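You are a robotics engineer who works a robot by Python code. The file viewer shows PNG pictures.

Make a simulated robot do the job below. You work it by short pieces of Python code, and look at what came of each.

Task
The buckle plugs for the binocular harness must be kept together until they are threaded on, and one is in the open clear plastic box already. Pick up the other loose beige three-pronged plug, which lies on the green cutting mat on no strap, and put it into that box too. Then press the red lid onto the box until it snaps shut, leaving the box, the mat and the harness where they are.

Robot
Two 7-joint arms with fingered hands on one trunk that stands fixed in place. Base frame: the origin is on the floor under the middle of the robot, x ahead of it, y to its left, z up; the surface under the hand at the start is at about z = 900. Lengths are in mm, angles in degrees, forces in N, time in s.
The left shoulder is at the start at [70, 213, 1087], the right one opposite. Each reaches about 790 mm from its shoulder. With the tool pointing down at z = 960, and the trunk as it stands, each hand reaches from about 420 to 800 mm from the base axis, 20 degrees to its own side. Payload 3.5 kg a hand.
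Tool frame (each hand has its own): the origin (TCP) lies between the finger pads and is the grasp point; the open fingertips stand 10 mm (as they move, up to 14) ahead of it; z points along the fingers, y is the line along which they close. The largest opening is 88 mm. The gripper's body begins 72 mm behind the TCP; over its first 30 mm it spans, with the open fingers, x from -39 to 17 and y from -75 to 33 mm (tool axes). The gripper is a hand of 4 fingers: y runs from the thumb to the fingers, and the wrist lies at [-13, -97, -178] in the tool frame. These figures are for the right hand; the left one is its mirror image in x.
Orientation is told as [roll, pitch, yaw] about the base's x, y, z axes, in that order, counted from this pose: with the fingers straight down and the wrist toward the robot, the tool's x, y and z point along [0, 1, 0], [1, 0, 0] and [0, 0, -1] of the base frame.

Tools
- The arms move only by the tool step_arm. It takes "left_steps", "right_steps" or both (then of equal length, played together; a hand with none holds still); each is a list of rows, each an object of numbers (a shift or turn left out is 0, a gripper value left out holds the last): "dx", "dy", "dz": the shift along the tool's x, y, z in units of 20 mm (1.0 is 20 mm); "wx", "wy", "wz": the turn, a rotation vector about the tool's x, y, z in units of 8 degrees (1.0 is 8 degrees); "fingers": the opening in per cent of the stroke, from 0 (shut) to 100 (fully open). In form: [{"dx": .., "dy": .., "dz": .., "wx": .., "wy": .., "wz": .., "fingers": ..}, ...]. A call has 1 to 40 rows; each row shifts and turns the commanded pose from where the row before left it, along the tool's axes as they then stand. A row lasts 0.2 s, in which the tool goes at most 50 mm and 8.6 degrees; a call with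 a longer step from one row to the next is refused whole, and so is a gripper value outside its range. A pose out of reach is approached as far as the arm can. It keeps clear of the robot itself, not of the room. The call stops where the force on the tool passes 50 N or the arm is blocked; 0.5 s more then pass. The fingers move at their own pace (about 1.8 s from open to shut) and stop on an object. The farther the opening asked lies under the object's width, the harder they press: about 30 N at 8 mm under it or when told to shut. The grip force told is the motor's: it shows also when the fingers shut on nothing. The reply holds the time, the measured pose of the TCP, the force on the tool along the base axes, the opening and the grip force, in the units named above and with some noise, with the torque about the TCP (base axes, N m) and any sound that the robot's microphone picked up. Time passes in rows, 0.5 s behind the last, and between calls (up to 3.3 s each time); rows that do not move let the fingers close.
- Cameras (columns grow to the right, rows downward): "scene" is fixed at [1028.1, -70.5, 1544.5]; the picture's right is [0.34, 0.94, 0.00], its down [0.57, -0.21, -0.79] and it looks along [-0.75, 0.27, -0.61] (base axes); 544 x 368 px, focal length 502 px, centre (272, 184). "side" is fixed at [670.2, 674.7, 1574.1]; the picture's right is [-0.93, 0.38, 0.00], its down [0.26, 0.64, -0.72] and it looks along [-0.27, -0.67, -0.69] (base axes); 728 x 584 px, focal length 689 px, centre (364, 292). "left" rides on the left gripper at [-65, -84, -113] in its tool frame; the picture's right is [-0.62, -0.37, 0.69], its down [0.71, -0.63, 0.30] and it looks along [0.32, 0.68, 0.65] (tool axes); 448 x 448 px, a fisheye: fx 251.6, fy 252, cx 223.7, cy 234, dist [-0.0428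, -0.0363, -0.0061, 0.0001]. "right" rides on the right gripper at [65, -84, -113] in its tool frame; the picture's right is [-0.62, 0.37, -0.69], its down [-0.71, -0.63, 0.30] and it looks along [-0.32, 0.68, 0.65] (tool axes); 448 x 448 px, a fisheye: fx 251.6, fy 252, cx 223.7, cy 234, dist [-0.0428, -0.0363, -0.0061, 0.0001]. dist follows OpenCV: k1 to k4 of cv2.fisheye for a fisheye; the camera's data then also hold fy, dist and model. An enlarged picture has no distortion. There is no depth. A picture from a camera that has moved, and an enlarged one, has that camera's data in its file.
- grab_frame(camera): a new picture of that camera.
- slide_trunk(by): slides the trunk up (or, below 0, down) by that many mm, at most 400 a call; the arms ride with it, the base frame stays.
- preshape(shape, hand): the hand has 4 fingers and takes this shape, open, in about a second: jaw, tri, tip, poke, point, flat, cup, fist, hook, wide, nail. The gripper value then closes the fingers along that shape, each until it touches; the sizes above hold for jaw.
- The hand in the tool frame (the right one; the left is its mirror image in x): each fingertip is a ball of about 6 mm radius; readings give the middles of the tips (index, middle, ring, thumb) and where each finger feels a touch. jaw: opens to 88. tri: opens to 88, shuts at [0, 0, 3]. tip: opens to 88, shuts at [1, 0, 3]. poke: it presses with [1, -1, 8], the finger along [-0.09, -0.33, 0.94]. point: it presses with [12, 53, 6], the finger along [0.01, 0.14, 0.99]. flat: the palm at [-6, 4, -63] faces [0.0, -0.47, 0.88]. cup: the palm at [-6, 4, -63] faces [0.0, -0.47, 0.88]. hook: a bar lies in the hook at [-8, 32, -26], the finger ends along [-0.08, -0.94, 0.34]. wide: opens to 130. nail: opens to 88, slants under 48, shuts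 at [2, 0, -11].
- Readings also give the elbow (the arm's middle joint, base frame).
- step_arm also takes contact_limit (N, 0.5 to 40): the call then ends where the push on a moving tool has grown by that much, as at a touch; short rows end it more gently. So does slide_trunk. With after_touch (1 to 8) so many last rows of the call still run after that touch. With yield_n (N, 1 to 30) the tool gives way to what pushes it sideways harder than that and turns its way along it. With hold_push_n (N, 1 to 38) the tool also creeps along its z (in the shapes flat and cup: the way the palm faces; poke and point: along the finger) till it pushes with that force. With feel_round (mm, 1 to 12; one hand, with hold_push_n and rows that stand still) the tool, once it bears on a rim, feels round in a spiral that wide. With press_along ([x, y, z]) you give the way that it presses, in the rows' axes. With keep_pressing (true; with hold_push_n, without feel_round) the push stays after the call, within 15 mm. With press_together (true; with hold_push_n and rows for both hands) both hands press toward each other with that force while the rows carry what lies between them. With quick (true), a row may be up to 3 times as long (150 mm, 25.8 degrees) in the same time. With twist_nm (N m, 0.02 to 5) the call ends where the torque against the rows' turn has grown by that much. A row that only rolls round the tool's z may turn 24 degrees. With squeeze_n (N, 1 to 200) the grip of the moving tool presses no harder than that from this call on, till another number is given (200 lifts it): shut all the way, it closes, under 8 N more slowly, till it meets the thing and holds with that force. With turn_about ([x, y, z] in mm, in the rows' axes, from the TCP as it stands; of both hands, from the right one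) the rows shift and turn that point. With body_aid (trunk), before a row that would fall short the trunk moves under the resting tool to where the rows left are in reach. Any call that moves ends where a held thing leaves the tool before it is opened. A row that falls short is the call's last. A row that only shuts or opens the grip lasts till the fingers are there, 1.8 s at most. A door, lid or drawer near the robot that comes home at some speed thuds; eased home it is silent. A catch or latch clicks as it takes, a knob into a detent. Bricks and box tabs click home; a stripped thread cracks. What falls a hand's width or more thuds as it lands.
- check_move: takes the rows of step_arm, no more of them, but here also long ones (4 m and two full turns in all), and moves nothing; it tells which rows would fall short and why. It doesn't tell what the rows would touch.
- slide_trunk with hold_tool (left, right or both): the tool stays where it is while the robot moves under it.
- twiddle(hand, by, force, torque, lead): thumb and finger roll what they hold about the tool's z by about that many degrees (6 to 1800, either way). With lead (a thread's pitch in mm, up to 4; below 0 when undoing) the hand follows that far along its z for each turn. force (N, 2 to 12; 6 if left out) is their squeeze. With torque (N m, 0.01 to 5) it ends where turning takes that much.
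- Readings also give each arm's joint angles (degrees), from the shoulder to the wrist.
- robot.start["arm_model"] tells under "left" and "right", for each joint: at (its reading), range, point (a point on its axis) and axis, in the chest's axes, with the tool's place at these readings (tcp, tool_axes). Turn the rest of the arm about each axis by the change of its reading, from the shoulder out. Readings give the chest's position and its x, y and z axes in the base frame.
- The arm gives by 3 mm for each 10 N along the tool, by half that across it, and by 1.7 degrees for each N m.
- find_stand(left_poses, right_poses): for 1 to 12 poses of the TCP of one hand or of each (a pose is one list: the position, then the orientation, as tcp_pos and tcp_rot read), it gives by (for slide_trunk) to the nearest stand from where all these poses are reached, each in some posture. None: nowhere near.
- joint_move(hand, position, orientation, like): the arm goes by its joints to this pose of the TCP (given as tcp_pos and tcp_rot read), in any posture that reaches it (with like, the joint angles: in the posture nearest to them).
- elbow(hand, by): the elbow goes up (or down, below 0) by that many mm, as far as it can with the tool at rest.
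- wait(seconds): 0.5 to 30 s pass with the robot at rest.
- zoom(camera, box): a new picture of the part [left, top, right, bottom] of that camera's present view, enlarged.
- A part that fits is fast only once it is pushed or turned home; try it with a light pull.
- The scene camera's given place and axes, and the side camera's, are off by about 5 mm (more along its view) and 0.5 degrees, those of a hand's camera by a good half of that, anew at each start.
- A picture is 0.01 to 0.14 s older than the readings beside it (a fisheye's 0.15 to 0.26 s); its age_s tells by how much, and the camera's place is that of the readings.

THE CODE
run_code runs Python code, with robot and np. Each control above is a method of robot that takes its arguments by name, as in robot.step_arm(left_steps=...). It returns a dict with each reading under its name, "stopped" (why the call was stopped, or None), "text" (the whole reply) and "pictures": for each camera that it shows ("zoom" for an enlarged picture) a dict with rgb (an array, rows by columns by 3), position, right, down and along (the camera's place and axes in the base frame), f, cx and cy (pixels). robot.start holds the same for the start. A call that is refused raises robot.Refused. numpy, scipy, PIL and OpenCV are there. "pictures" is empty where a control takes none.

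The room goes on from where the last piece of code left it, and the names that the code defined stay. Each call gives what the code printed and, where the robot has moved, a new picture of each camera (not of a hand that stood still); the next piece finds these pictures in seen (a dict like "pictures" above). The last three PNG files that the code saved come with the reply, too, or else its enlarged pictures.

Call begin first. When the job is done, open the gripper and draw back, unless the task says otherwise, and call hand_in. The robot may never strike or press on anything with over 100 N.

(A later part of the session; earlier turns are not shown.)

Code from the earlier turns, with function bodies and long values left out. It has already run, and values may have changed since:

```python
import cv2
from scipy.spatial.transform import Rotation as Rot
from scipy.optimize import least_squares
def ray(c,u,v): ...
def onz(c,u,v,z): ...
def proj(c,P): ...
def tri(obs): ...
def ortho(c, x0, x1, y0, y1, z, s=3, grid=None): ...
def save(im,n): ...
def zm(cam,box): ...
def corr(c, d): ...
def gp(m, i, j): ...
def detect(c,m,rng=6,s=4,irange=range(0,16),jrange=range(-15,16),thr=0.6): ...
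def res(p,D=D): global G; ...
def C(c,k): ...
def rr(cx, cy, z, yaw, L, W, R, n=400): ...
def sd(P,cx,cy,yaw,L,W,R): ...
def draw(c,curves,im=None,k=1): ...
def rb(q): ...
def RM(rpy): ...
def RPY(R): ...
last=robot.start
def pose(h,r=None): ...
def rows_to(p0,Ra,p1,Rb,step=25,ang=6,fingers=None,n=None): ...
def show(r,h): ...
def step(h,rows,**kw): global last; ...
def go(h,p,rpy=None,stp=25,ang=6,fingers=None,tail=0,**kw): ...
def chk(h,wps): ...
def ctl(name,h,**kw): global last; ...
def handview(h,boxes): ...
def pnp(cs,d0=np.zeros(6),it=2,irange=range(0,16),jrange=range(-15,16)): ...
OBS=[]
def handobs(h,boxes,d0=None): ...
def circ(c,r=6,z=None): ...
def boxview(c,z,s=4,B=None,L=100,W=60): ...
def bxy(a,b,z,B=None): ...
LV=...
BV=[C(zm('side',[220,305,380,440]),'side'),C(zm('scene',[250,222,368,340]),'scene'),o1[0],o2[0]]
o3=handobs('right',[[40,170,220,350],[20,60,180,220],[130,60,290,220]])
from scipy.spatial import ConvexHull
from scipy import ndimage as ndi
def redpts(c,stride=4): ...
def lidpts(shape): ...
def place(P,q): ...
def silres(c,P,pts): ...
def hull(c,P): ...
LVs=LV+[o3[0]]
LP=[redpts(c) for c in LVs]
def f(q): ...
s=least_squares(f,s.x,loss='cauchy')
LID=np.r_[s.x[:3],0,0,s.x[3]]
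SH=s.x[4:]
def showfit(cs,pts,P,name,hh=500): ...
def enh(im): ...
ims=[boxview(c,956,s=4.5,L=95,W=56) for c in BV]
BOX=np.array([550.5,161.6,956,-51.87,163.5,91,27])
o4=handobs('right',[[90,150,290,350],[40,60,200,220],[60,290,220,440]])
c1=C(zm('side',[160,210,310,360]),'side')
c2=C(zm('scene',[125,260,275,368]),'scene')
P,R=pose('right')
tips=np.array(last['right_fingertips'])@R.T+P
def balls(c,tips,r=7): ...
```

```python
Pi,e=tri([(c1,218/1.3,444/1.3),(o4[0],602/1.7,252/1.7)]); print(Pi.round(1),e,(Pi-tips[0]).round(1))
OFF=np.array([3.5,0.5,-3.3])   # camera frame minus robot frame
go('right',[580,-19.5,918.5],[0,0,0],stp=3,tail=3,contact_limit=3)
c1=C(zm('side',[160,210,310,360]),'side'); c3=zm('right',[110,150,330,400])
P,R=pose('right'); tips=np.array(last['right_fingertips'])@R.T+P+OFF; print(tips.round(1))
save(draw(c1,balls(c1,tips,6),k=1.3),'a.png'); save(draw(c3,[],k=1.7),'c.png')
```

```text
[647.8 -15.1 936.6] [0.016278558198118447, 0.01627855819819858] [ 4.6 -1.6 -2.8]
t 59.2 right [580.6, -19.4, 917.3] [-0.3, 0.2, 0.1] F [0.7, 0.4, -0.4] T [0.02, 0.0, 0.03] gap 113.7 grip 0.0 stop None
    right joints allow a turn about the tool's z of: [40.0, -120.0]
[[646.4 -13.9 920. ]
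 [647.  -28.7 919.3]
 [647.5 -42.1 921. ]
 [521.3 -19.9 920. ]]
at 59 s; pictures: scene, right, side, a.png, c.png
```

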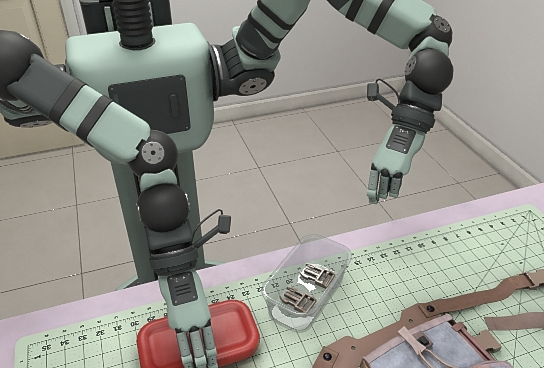

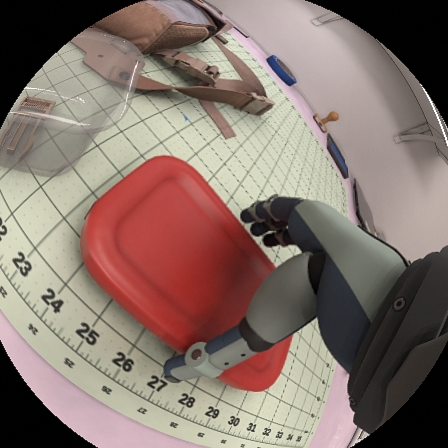

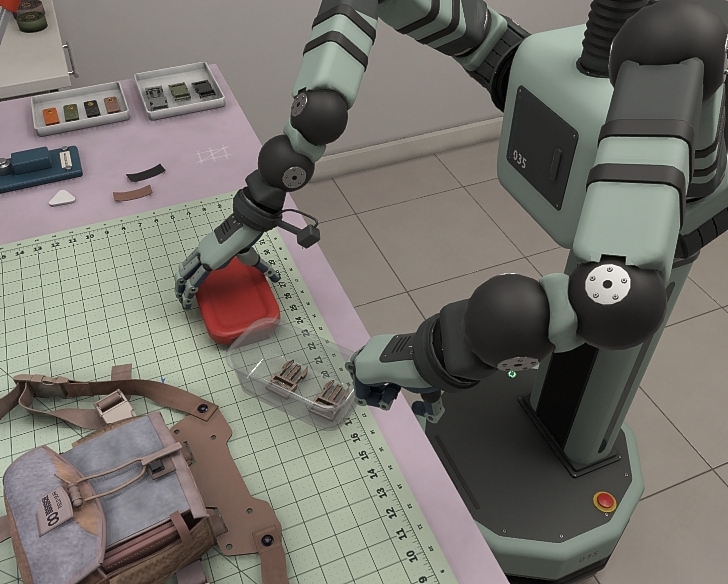

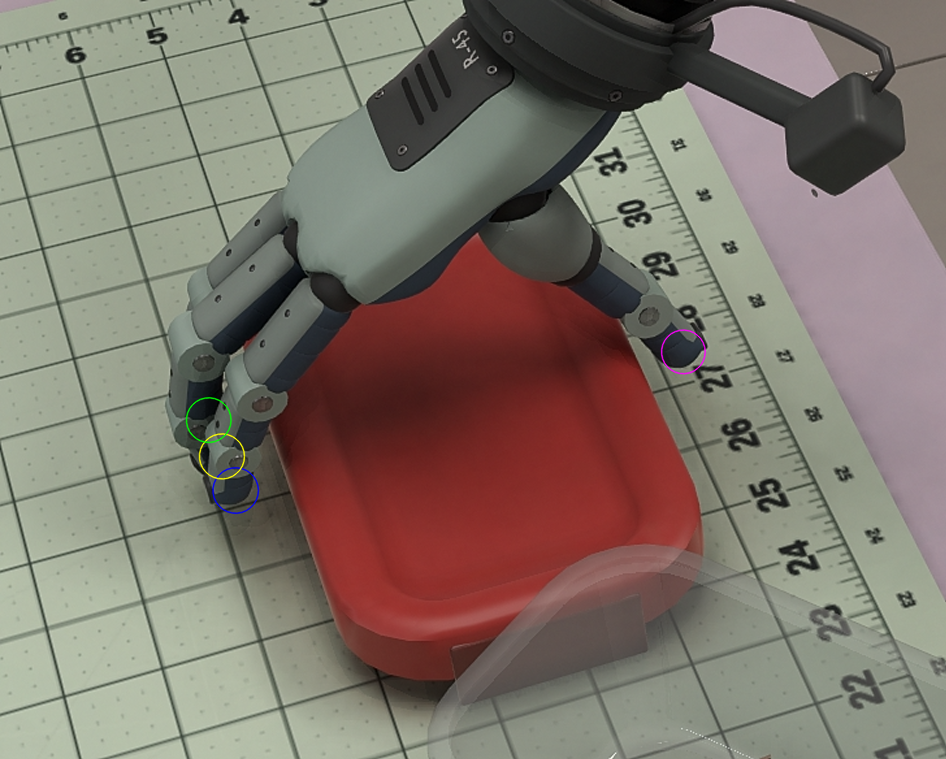

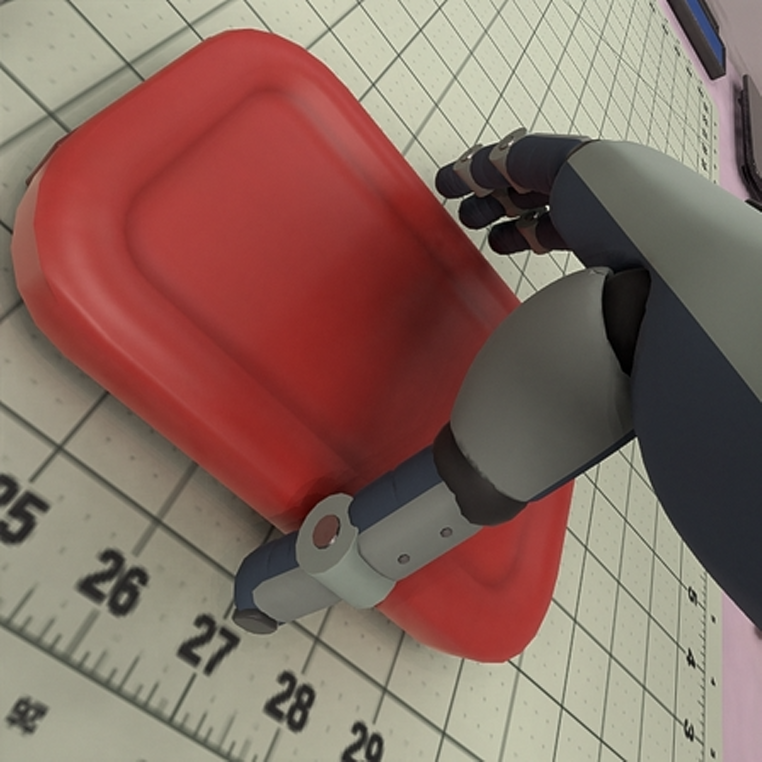

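```python
go('right',[579.8,-19.4,919.3],[0,0,0],stp=3,tail=1)
step('right',[{'fingers':60}]+[{}]*4,squeeze_n=7)
print(last['right_fingertips'])
c1=C(zm('side',[160,210,310,360]),'side'); c3=zm('right',[110,150,330,400])
save(draw(c1,[hull(c1,place(lidpts(SH),LID))],k=1.3),'a.png'); save(draw(c3,[],k=1.7),'c.png')
```

```text
t 59.8 right [579.5, -19.8, 920.9] [0.2, 0.0, 0.1] F [-0.2, 0.0, 0.5] T [-0.02, 0.02, 0.01] gap 113.7 grip 0.1 stop None
    right joints allow a turn about the tool's z of: [40.0, -120.0]
t 61.5 right [579.8, -19.3, 921.3] [0.3, -0.1, 0.1] F [0.2, 0.0, 0.0] T [-0.03, -0.01, 0.02] gap 97.9 grip 7.0 stop None
    right_touch: [[6.2, 48.0, -7.0], [-9.4, 49.4, 0.4], [-23.4, 48.5, -3.3], [1.2, -48.2, -5.2]]
    right joints allow a turn about the tool's z of: [40.0, -120.0]
[[5.2, 54.7, 0.1], [-9.4, 53.1, 1.1], [-23.0, 52.7, -1.3], [0.8, -53.3, -1.1]]
at 62 s; pictures: scene, right, side, a.png, c.png
```

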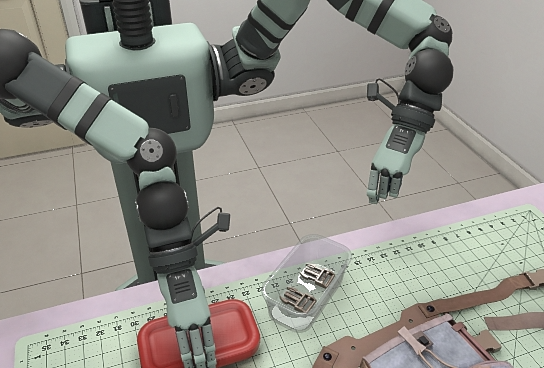

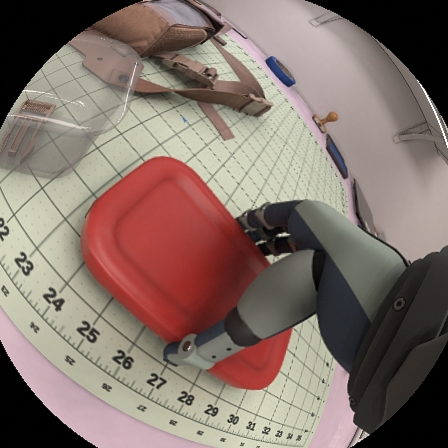

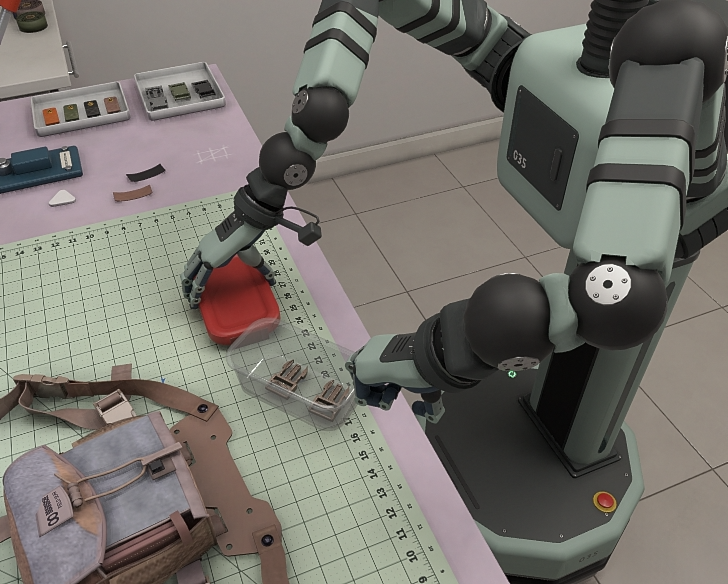

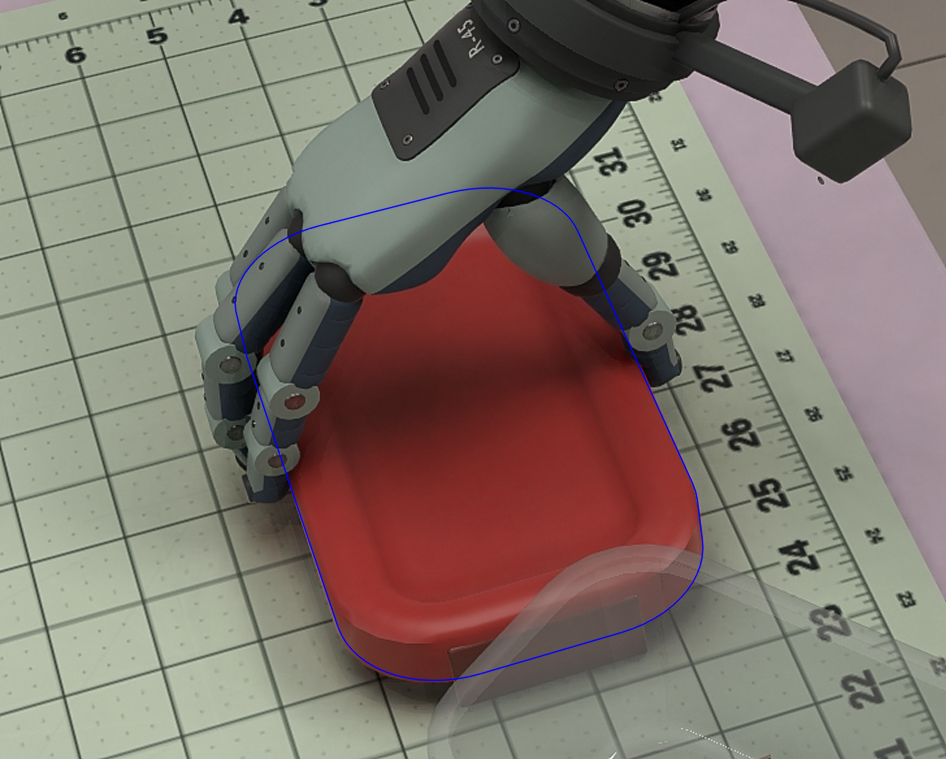

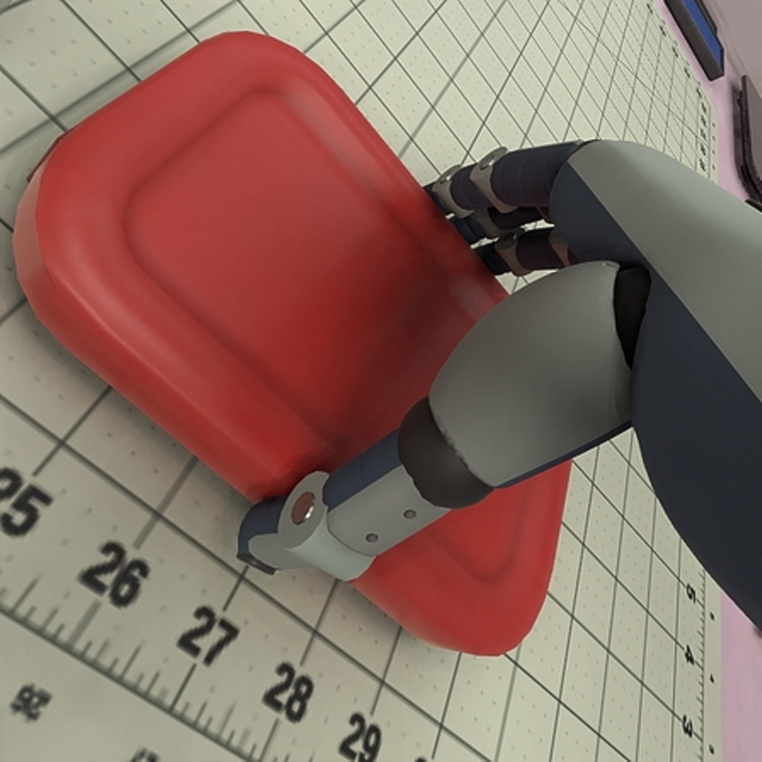

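```python
step('right',[{'fingers':60}]+[{}]*2,squeeze_n=12)
step('right',[{'dz':-.2}]*5+[{}]*2)
print(last['right_fingertips'])
c1=C(zm('side',[160,210,310,360]),'side'); c3=zm('right',[110,150,330,400])
save(draw(c1,[hull(c1,place(lidpts(SH),LID+[0,0,20,0,0,0]))],k=1.3),'a.png'); save(draw(c3,[],k=1.7),'c.png')
```

```text
t 62.2 right [580.2, -18.8, 922.1] [0.3, -0.1, 0.0] F [-0.1, -0.4, 2.1] T [0.04, -0.03, 0.02] gap 95.5 grip 11.7 stop None
    right_touch: [[6.6, 48.0, -5.8], [-8.7, 47.6, 1.0], [-22.4, 47.3, -2.9], [0.7, -49.0, -5.5]]
    right joints allow a turn about the tool's z of: [40.0, -120.0]
t 63.8 right [582.0, -19.1, 940.7] [0.2, 0.0, 0.0] F [-0.4, -0.4, -0.1] T [0.01, -0.01, 0.0] gap 95.4 grip 12.4 stop None
    right_touch: [[4.6, 48.6, -4.9], [-9.4, 48.2, 1.3], [-22.8, 48.3, -3.1], [1.4, -48.4, -6.1]]
    right joints allow a turn about the tool's z of: [40.0, -120.0]
[[5.1, 52.9, 0.6], [-10.2, 53.4, 0.9], [-22.7, 51.9, -1.0], [1.3, -52.6, -0.4]]
at 64 s; pictures: scene, right, side, a.png, c.png
```

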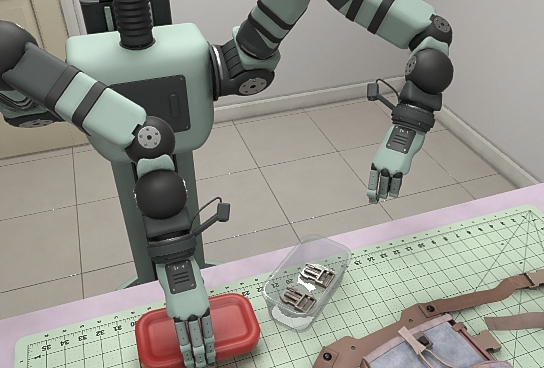

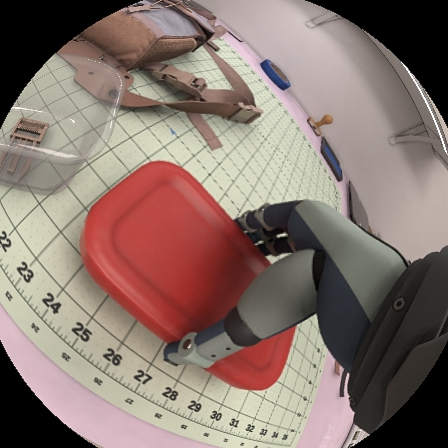

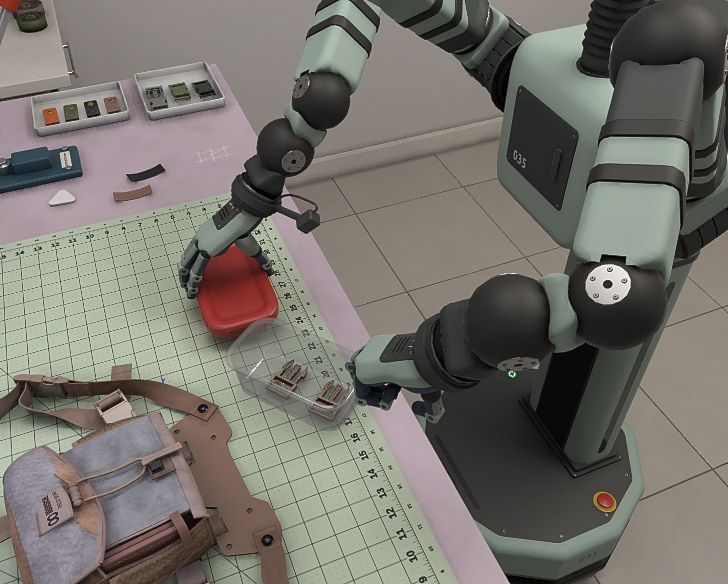

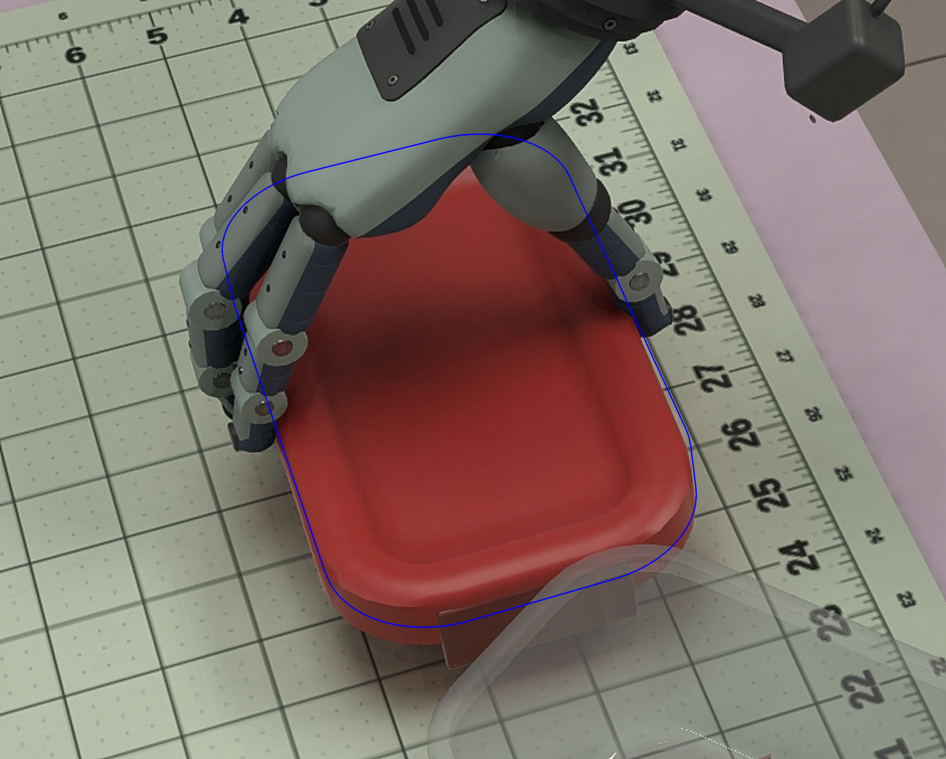

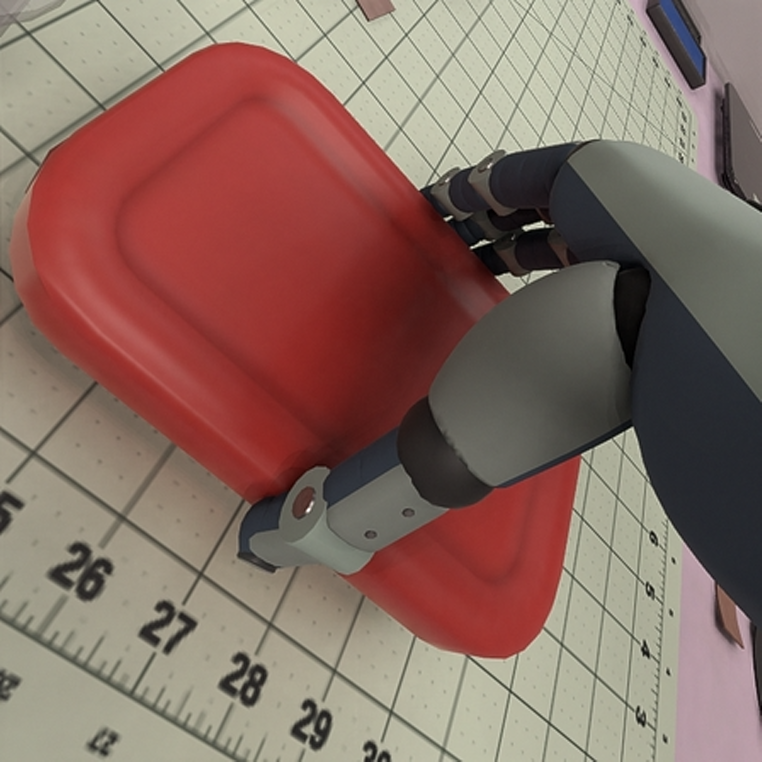

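```python
go('right',[581,-19,1005],[0,0,0],stp=10,tail=1)
go('left',[465,325,990],[0,0,-51],stp=12,tail=2)
tgt=bxy(0,0,0)-OFF
go('right',[tgt[0]-1.6,tgt[1]+2,1005],[0,0,38],stp=10,ang=3,tail=4)
oL=handobs('left',[[170,60,330,220],[250,200,400,350],[220,300,360,440]])
oR=handobs('right',[[60,130,320,410],[120,40,280,200],[20,250,200,430]])
c1=C(zm('side',[205,270,385,440]),'side'); c2=C(zm('scene',[235,185,375,335]),'scene')
ims=[cv2.resize(c['rgb'],None,fx=600/c['rgb'].shape[0],fy=600/c['rgb'].shape[0]) for c in (c1,c2,oL[0],oR[0])]
save(np.hstack(ims[:2]),'a.png'); save(np.hstack(ims[2:]),'b.png')
```

```text
t 65.7 right [579.2, -18.8, 1003.8] [0.2, 0.0, 0.1] F [-0.5, 0.1, -0.2] T [0.01, -0.02, 0.01] gap 95.4 grip 12.3 stop None
    right_touch: [[5.5, 48.7, -5.5], [-8.7, 48.4, 0.6], [-23.5, 48.7, -3.2], [-0.5, -49.7, -5.1]]
    right joints allow a turn about the tool's z of: [30.0, -120.0]
t 67.2 left [465.2, 324.8, 987.6] [0.3, 0.1, -51.2] F [0.4, 0.3, 0.4] T [-0.03, -0.01, 0.01] gap 37.5 grip 0.0 stop None
    right_touch: [[6.1, 48.4, -5.1], [-9.6, 48.2, 2.5], [-23.4, 47.9, -2.4], [-0.2, -49.6, -5.2]]
    left joints allow a turn about the tool's z of: [50.0, -60.0]
t 71.9 right [546.0, 161.9, 1005.1] [-0.3, 0.1, 37.8] F [-1.0, -0.6, -0.4] T [0.03, -0.02, -0.03] gap 94.0 grip 12.8 stop None
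    right_touch: [[6.6, 49.0, -4.9], [-9.1, 48.1, 2.9], [-22.9, 48.3, -3.0], [-0.2, -49.0, -5.5]]
    right joints allow a turn about the tool's z of: [0.0, -60.0]
pnp n 77 med 0.027 d [-0.76  1.41 -0.05 -0.29 -0.22 -0.07]
pnp n 163 med 0.05 d [-0.95 -0.78 -0.58 -0.04  0.23  0.23]
at 72 s; pictures: scene, right, left, side, a.png, b.png
```

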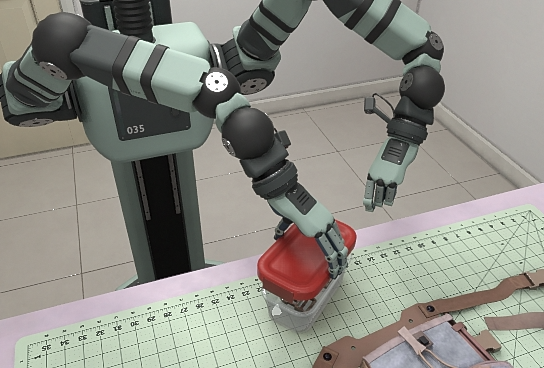

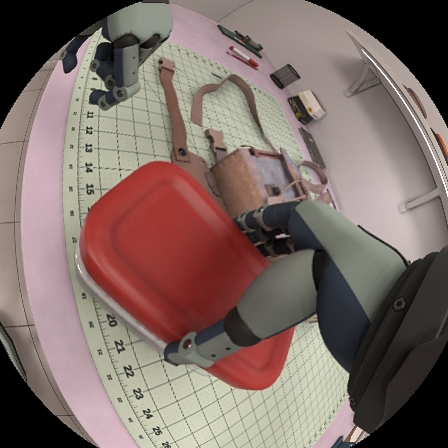

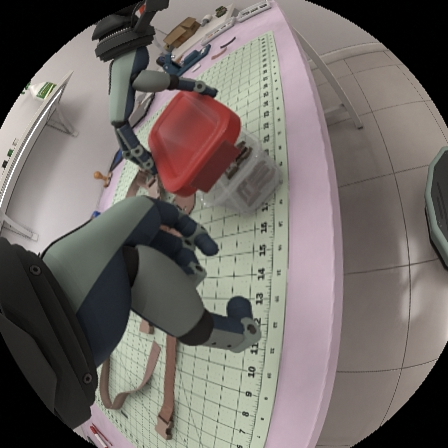

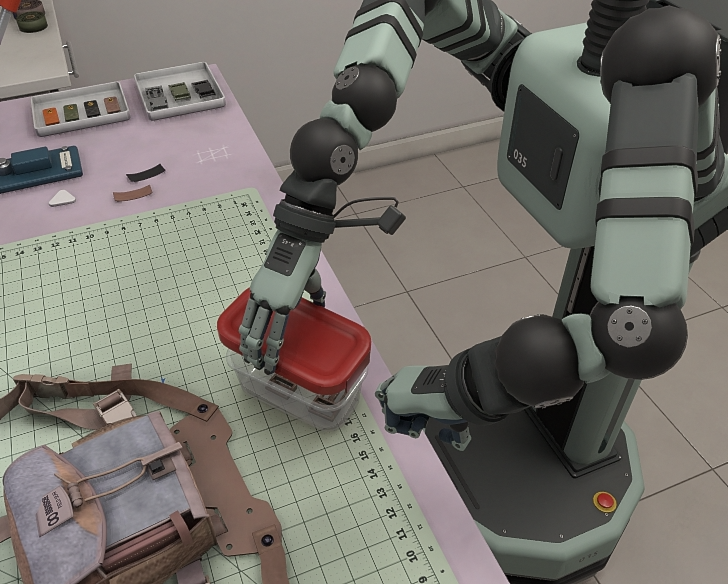

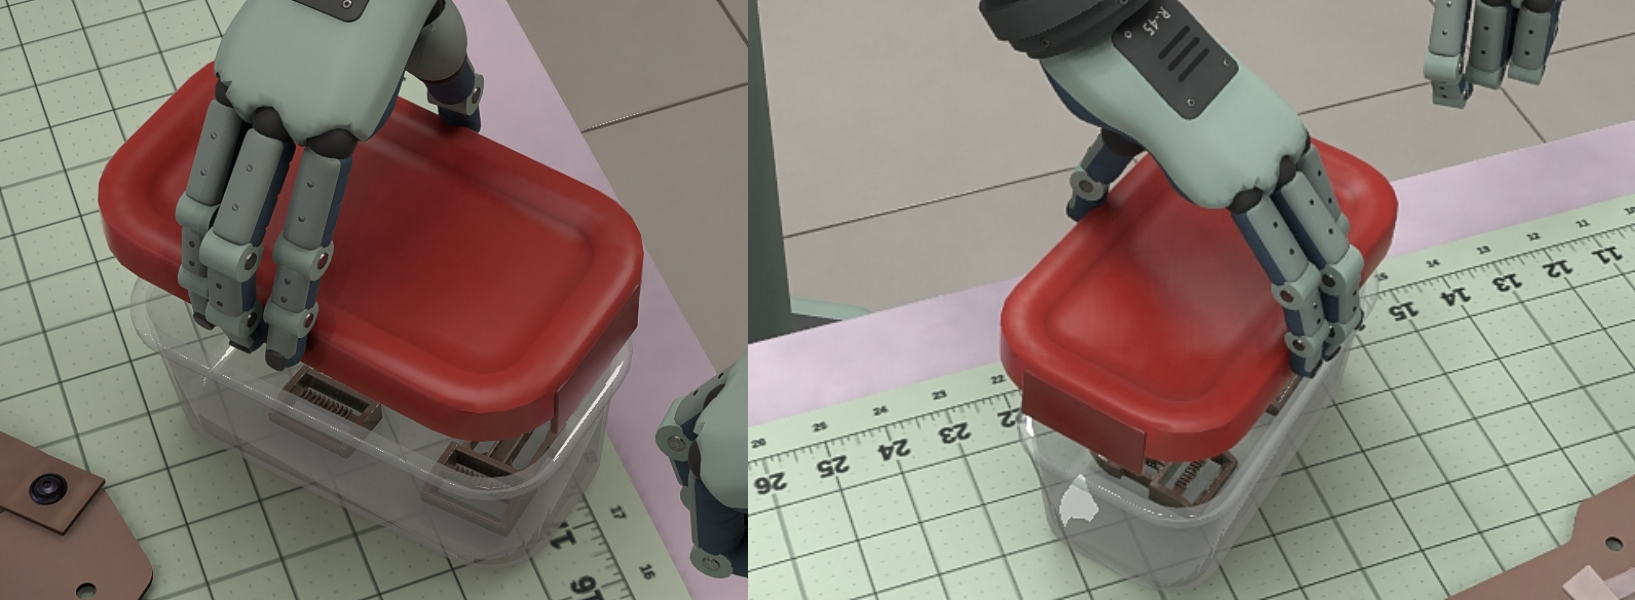

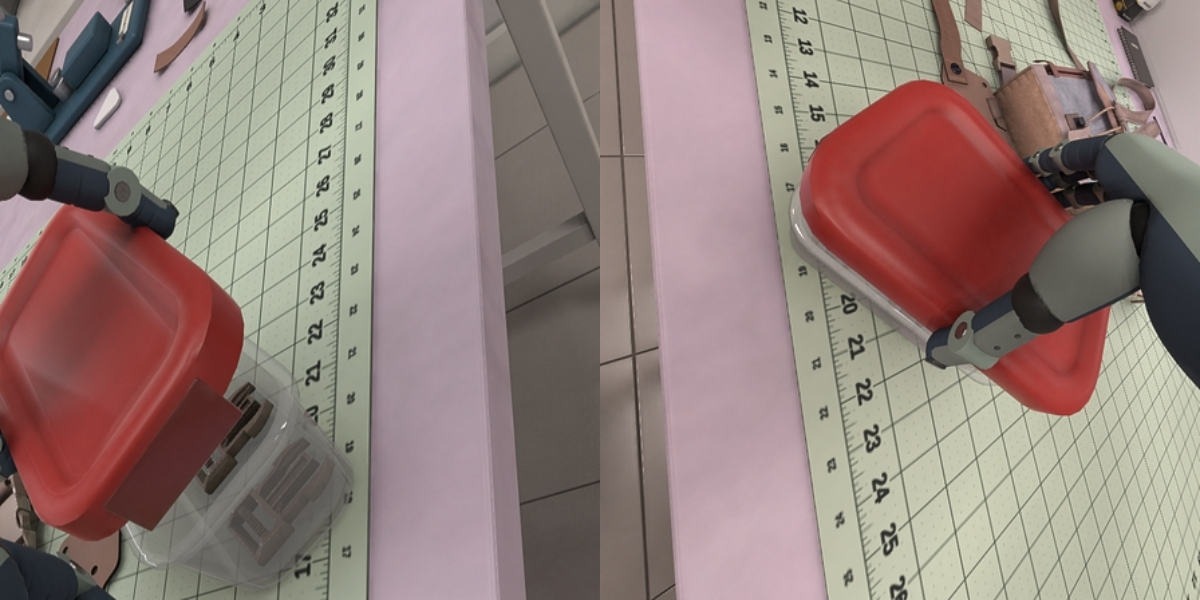

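```python
def fitlid(cs,q0,name=None):
    pts=[redpts(c) for c in cs]; M=lidpts(SH); q=np.array(q0,float)
    use=pts
    for thr,sc in((6,1.),(2,.4),(0.9,.25)):
        use=[x[abs(silres(c,place(M,q),x))<thr] for c,x in zip(cs,pts)]
        s=least_squares(lambda q:np.concatenate([silres(c,place(M,q),x) for c,x in zip(cs,use) if len(x)])/sc,q,loss='cauchy'); q=s.x
    t=np.radians(BOX[3]); d=q[:2]-BOX[:2]
    print('lid',q.round(2),'n',[len(x) for x in use],'med',round(np.median(abs(s.fun))*sc,2),' a,b,dyaw vs box',np.round([d[0]*np.cos(t)+d[1]*np.sin(t),-d[0]*np.sin(t)+d[1]*np.cos(t),q[5]-BOX[3]],2))
    if name:
        showfit(cs[:2],use[:2],place(M,q),name+'1.png',600)
        if len(cs)>2: showfit(cs[2:],use[2:],place(M,q),name+'2.png',600)
    return q
q=fitlid([c1,c2,oL[0],oR[0]],[551,160,1008,0,-3,-52],'f')
```

```text
lid [ 549.74  161.06 1007.53   -1.41   -3.3   -52.76] n [66, 56, 65, 72] med 0.11  a,b,dyaw vs box [-0.04 -0.94 -0.89]
at 72 s; pictures: f1.png, f2.png
```

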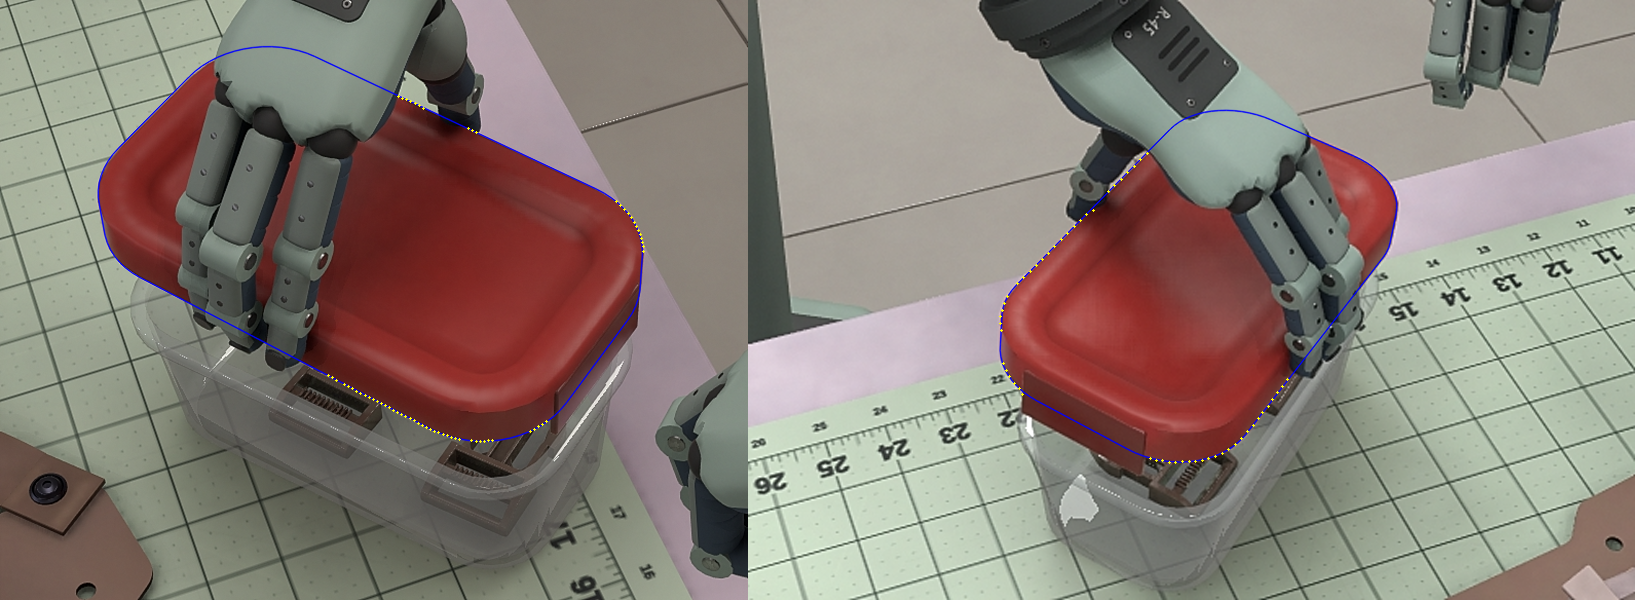

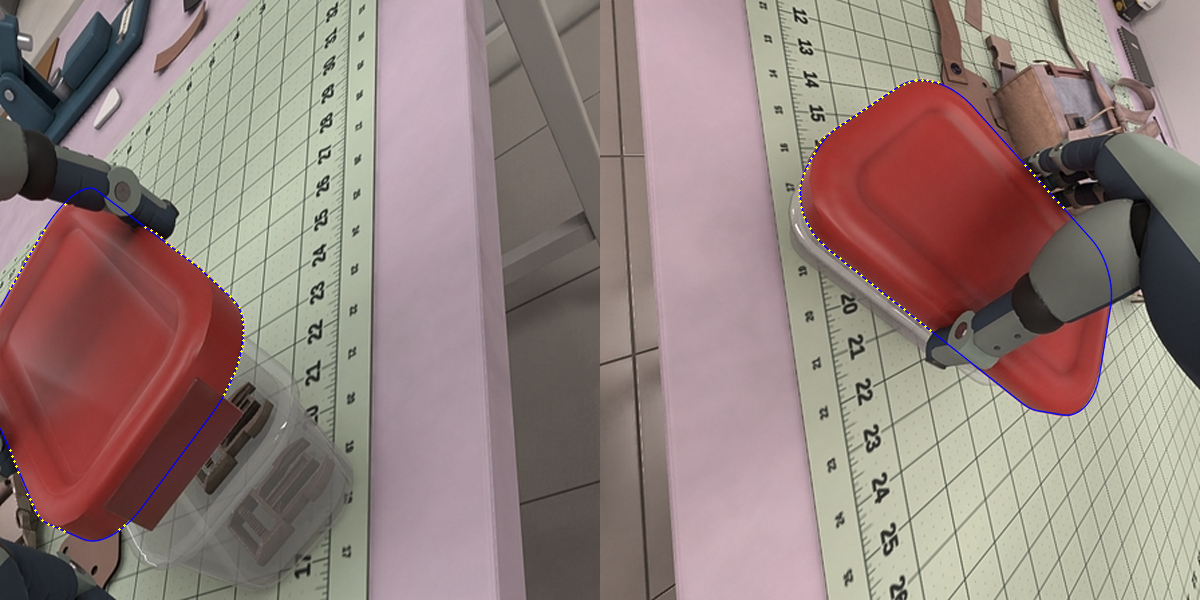

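```python
import inspect
def redpts(c,stride=4):
    im=c['rgb'].astype(np.float32); r,g,b=im[...,0],im[...,1],im[...,2]
    q=(r-g)/(r+g+10)
    m0=(q>0.22)&(r>55)&(abs(g-b)<22)
    m0=ndi.binary_opening(m0,iterations=2); lab,n=ndi.label(m0); cnt=np.bincount(lab.ravel()); out=[]; s=np.arange(-5,5.01,.25)
    for l in range(1,n+1):
        if cnt[l]<600: continue
        m=ndi.binary_fill_holes(lab==l)
        cn=max(cv2.findContours(m.astype(np.uint8),cv2.RETR_EXTERNAL,cv2.CHAIN_APPROX_NONE)[0],key=len)[:,0].astype(float)
        H,W=m.shape; sm=ndi.gaussian_filter1d(cn,4,axis=0,mode='wrap'); t=np.roll(sm,-2,0)-np.roll(sm,2,0); t/=np.linalg.norm(t,axis=1)[:,None]+1e-9
        nrm=np.stack([-t[:,1],t[:,0]],1)
        if ((cn-cn.mean(0))*nrm).sum()<0: nrm=-nrm
        for pnt,nn in list(zip(sm,nrm))[::stride]:
            if min(pnt)<7 or pnt[0]>W-8 or pnt[1]>H-8: continue
            xy=pnt+s[:,None]*nn; v=ndi.map_coordinates(r-g,[xy[:,1],xy[:,0]],order=1)
            a,bb=v[:6].mean(),v[-6:].mean()
            if a-bb<30 or bb>26: continue
            k=np.where(v<(a+bb)/2)[0][0]
            if k==0: continue
            out.append(pnt+nn*(s[k-1]+.25*(v[k-1]-(a+bb)/2)/(v[k-1]-v[k]))+.5)
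    return np.array(out)
q=fitlid([c1,c2,oL[0],oR[0]],q)
def movelid(q,qt,stp=4,ang=1.5,tail=3,**kw):
    P,R=pose('right'); Ra=Rot.from_euler('xyz',q[3:],degrees=True).as_matrix(); Rb=Rot.from_euler('xyz',qt[3:],degrees=True).as_matrix()
    dR=Rb@Ra.T; P1=np.array(qt[:3])-OFF+dR@(P+OFF-q[:3])
    return step('right',rows_to(P,R,P1,dR@R,stp,ang)+[{}]*tail,**kw)
dL=OBS[-2][2]
def look(q0,name='f'):
    global cams
    cl=[zm('left',b) for b in ([135,80,295,240],[250,200,400,350],[200,30,320,150])]; d=pnp(cl,dL,it=2)
    cams=[C(zm('side',[210,290,385,440]),'side'),C(zm('scene',[240,205,370,335]),'scene'),corr(cl[0],d)]
    return fitlid(cams,q0,name)
qt=np.array([BOX[0],BOX[1],991,0,0,BOX[3]])
movelid(q,qt,contact_limit=3)
q=look(qt)
```

```text
lid [ 549.66  161.1  1007.47   -1.26   -3.19  -52.82] n [192, 78, 76, 118] med 0.12  a,b,dyaw vs box [-0.12 -0.97 -0.95]
t 73.8 right [548.2, 164.1, 988.8] [2.9, -1.2, 38.8] F [-0.2, -1.5, -1.2] T [0.0, -0.01, -0.01] gap 94.5 grip 12.0 stop None
    right_touch: [[5.4, 48.8, -4.7], [-8.9, 48.0, 2.0], [-22.7, 47.9, -2.7], [0.0, -48.3, -4.7]]
    right joints allow a turn about the tool's z of: [10.0, -60.0]
pnp n 109 med 0.034 d [-0.61  1.76 -0.14 -0.32 -0.18 -0.08]
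lid [ 5.5133e+02  1.6146e+02  9.9186e+02  1.3000e-01  1.7300e+00 -5.2290e+01] n [222, 101, 111] med 0.11  a,b,dyaw vs box [ 0.62  0.57 -0.42]
at 74 s; pictures: scene, right, side, f1.png, f2.png
```

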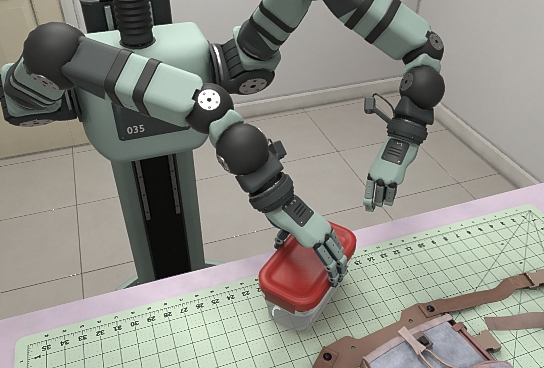

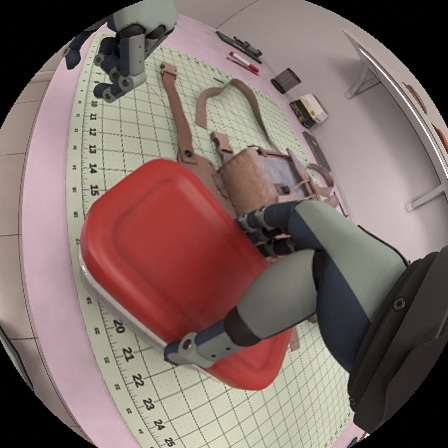

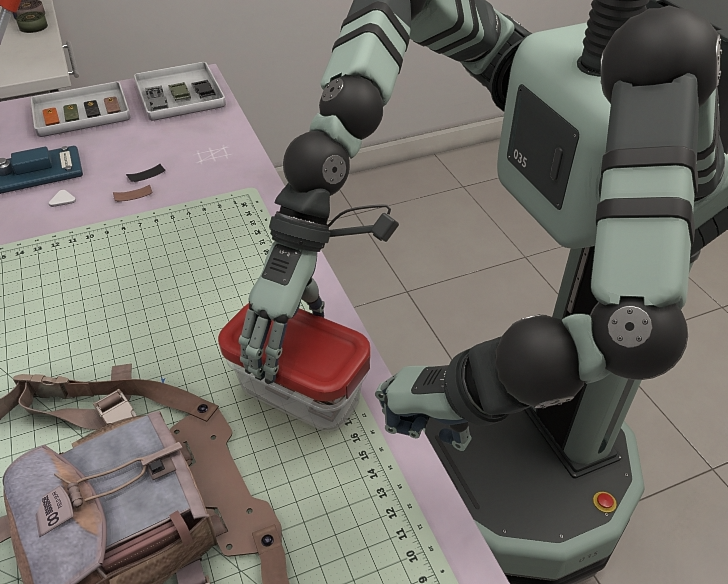

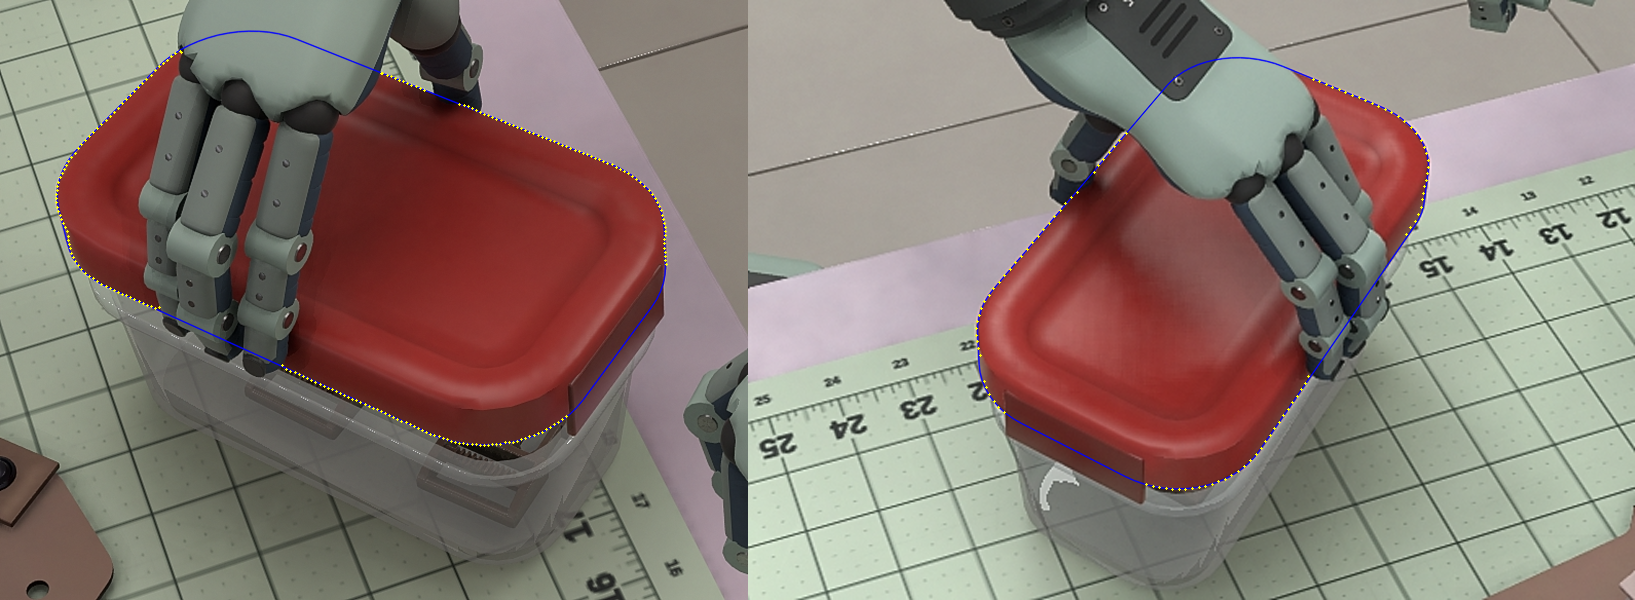

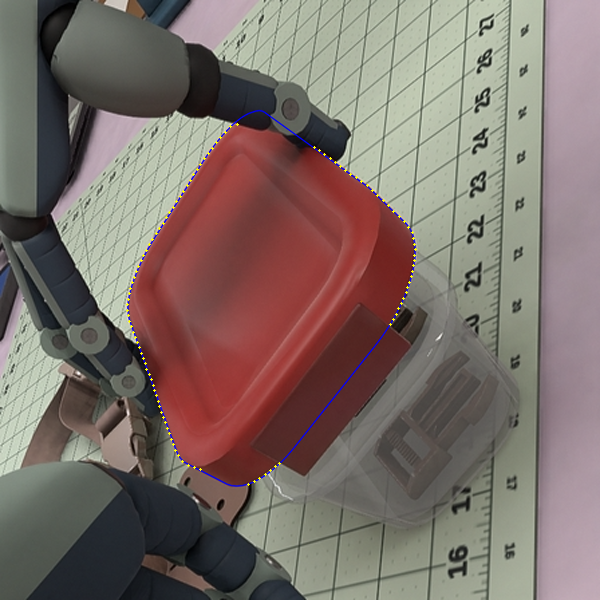

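```python
np.set_printoptions(suppress=True)
qt=np.array([BOX[0],BOX[1],986.5,0,0,BOX[3]])
movelid(q,qt,stp=2,ang=.6,contact_limit=2.5)
q=look(qt)
```

```text
t 75.1 right [547.5, 163.7, 984.4] [1.1, -1.3, 38.7] F [0.5, 0.6, -0.1] T [-0.03, 0.04, -0.03] gap 94.5 grip 12.3 stop None
    right_touch: [[4.9, 49.2, -4.6], [-9.5, 47.6, 2.0], [-22.7, 48.3, -2.1], [0.4, -49.4, -5.4]]
    right joints allow a turn about the tool's z of: [10.0, -60.0]
pnp n 113 med 0.033 d [-0.66  1.6  -0.11 -0.32 -0.18 -0.07]
lid [550.99 161.7  985.86   0.15  -0.1  -52.26] n [217, 94, 111] med 0.1  a,b,dyaw vs box [ 0.22  0.45 -0.39]
at 75 s; pictures: scene, right, side, f1.png, f2.png
```

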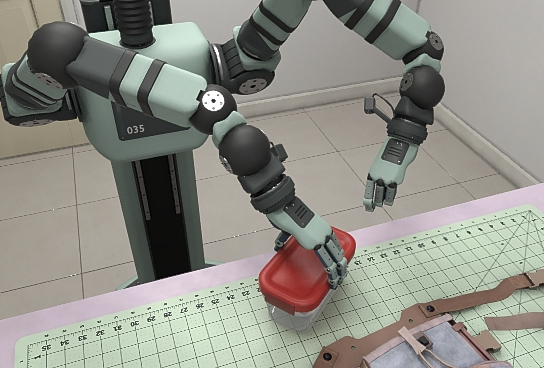

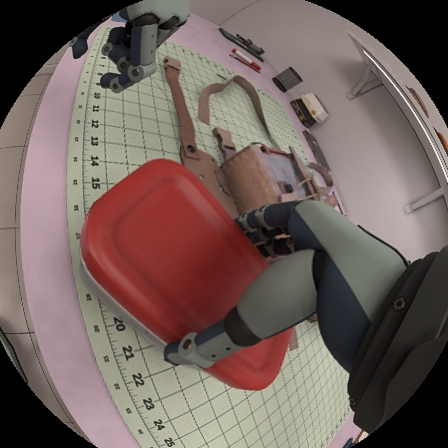

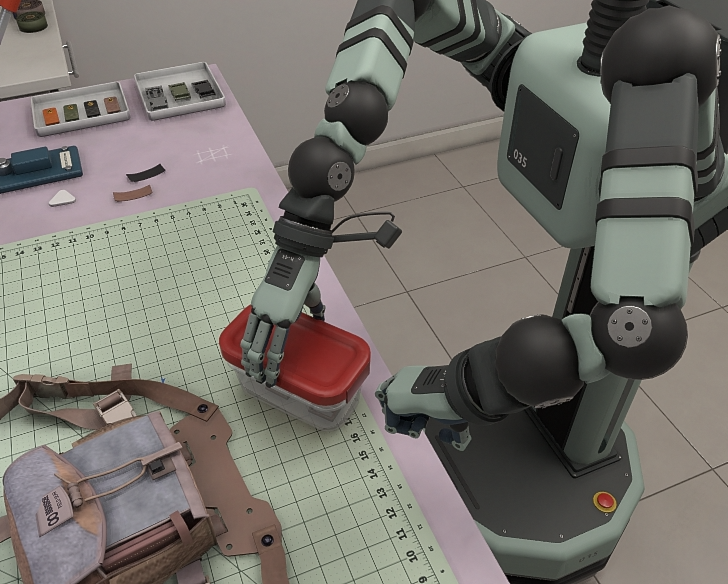

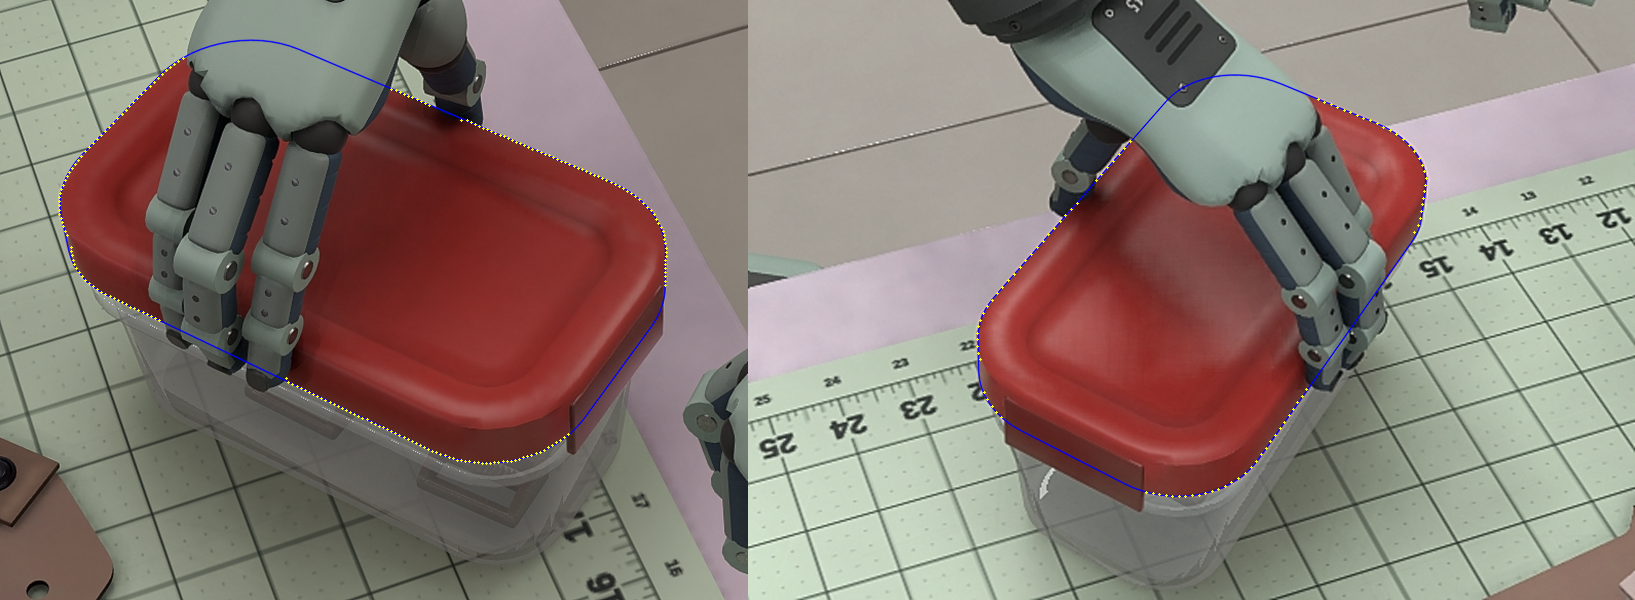

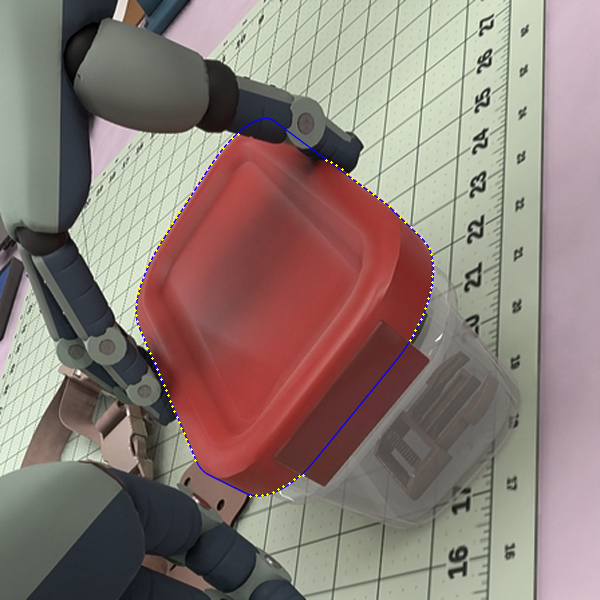

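```python
qt=np.array([BOX[0],BOX[1],972,0,0,BOX[3]+.1])
movelid(q,qt,stp=1,ang=.6,tail=2,contact_limit=3)
q=look(q+[0,0,last['right_tcp_pos'][2]-984.4,0,0,0])
```

```text
t 78.5 right [545.5, 163.3, 972.3] [1.1, -1.2, 39.3] F [0.5, 0.0, 0.4] T [0.0, -0.02, -0.01] gap 95.3 grip 11.8 stop stopped in row 15 (right hand): the force on the tool changed by as much as was asked; the commanded pose now lies on the row's line, as far along as the tool got
    right_touch: [[5.4, 47.5, -5.1], [-8.5, 48.2, 2.0], [-23.1, 47.9, -1.8], [-0.6, -50.1, -5.4]]
    right joints allow a turn about the tool's z of: [10.0, -60.0]
    stopped in row 15 (right hand): the force on the tool changed by as much as was asked; the commanded pose now lies on the row's line, as far along as the tool got
pnp n 117 med 0.033 d [-0.42  1.69 -0.27 -0.32 -0.17 -0.08]
lid [549.09 161.59 974.99   0.21  -0.07 -51.34] n [215, 92, 111] med 0.1  a,b,dyaw vs box [-0.86 -1.12  0.53]
at 79 s; pictures: scene, right, side, f1.png, f2.png
```

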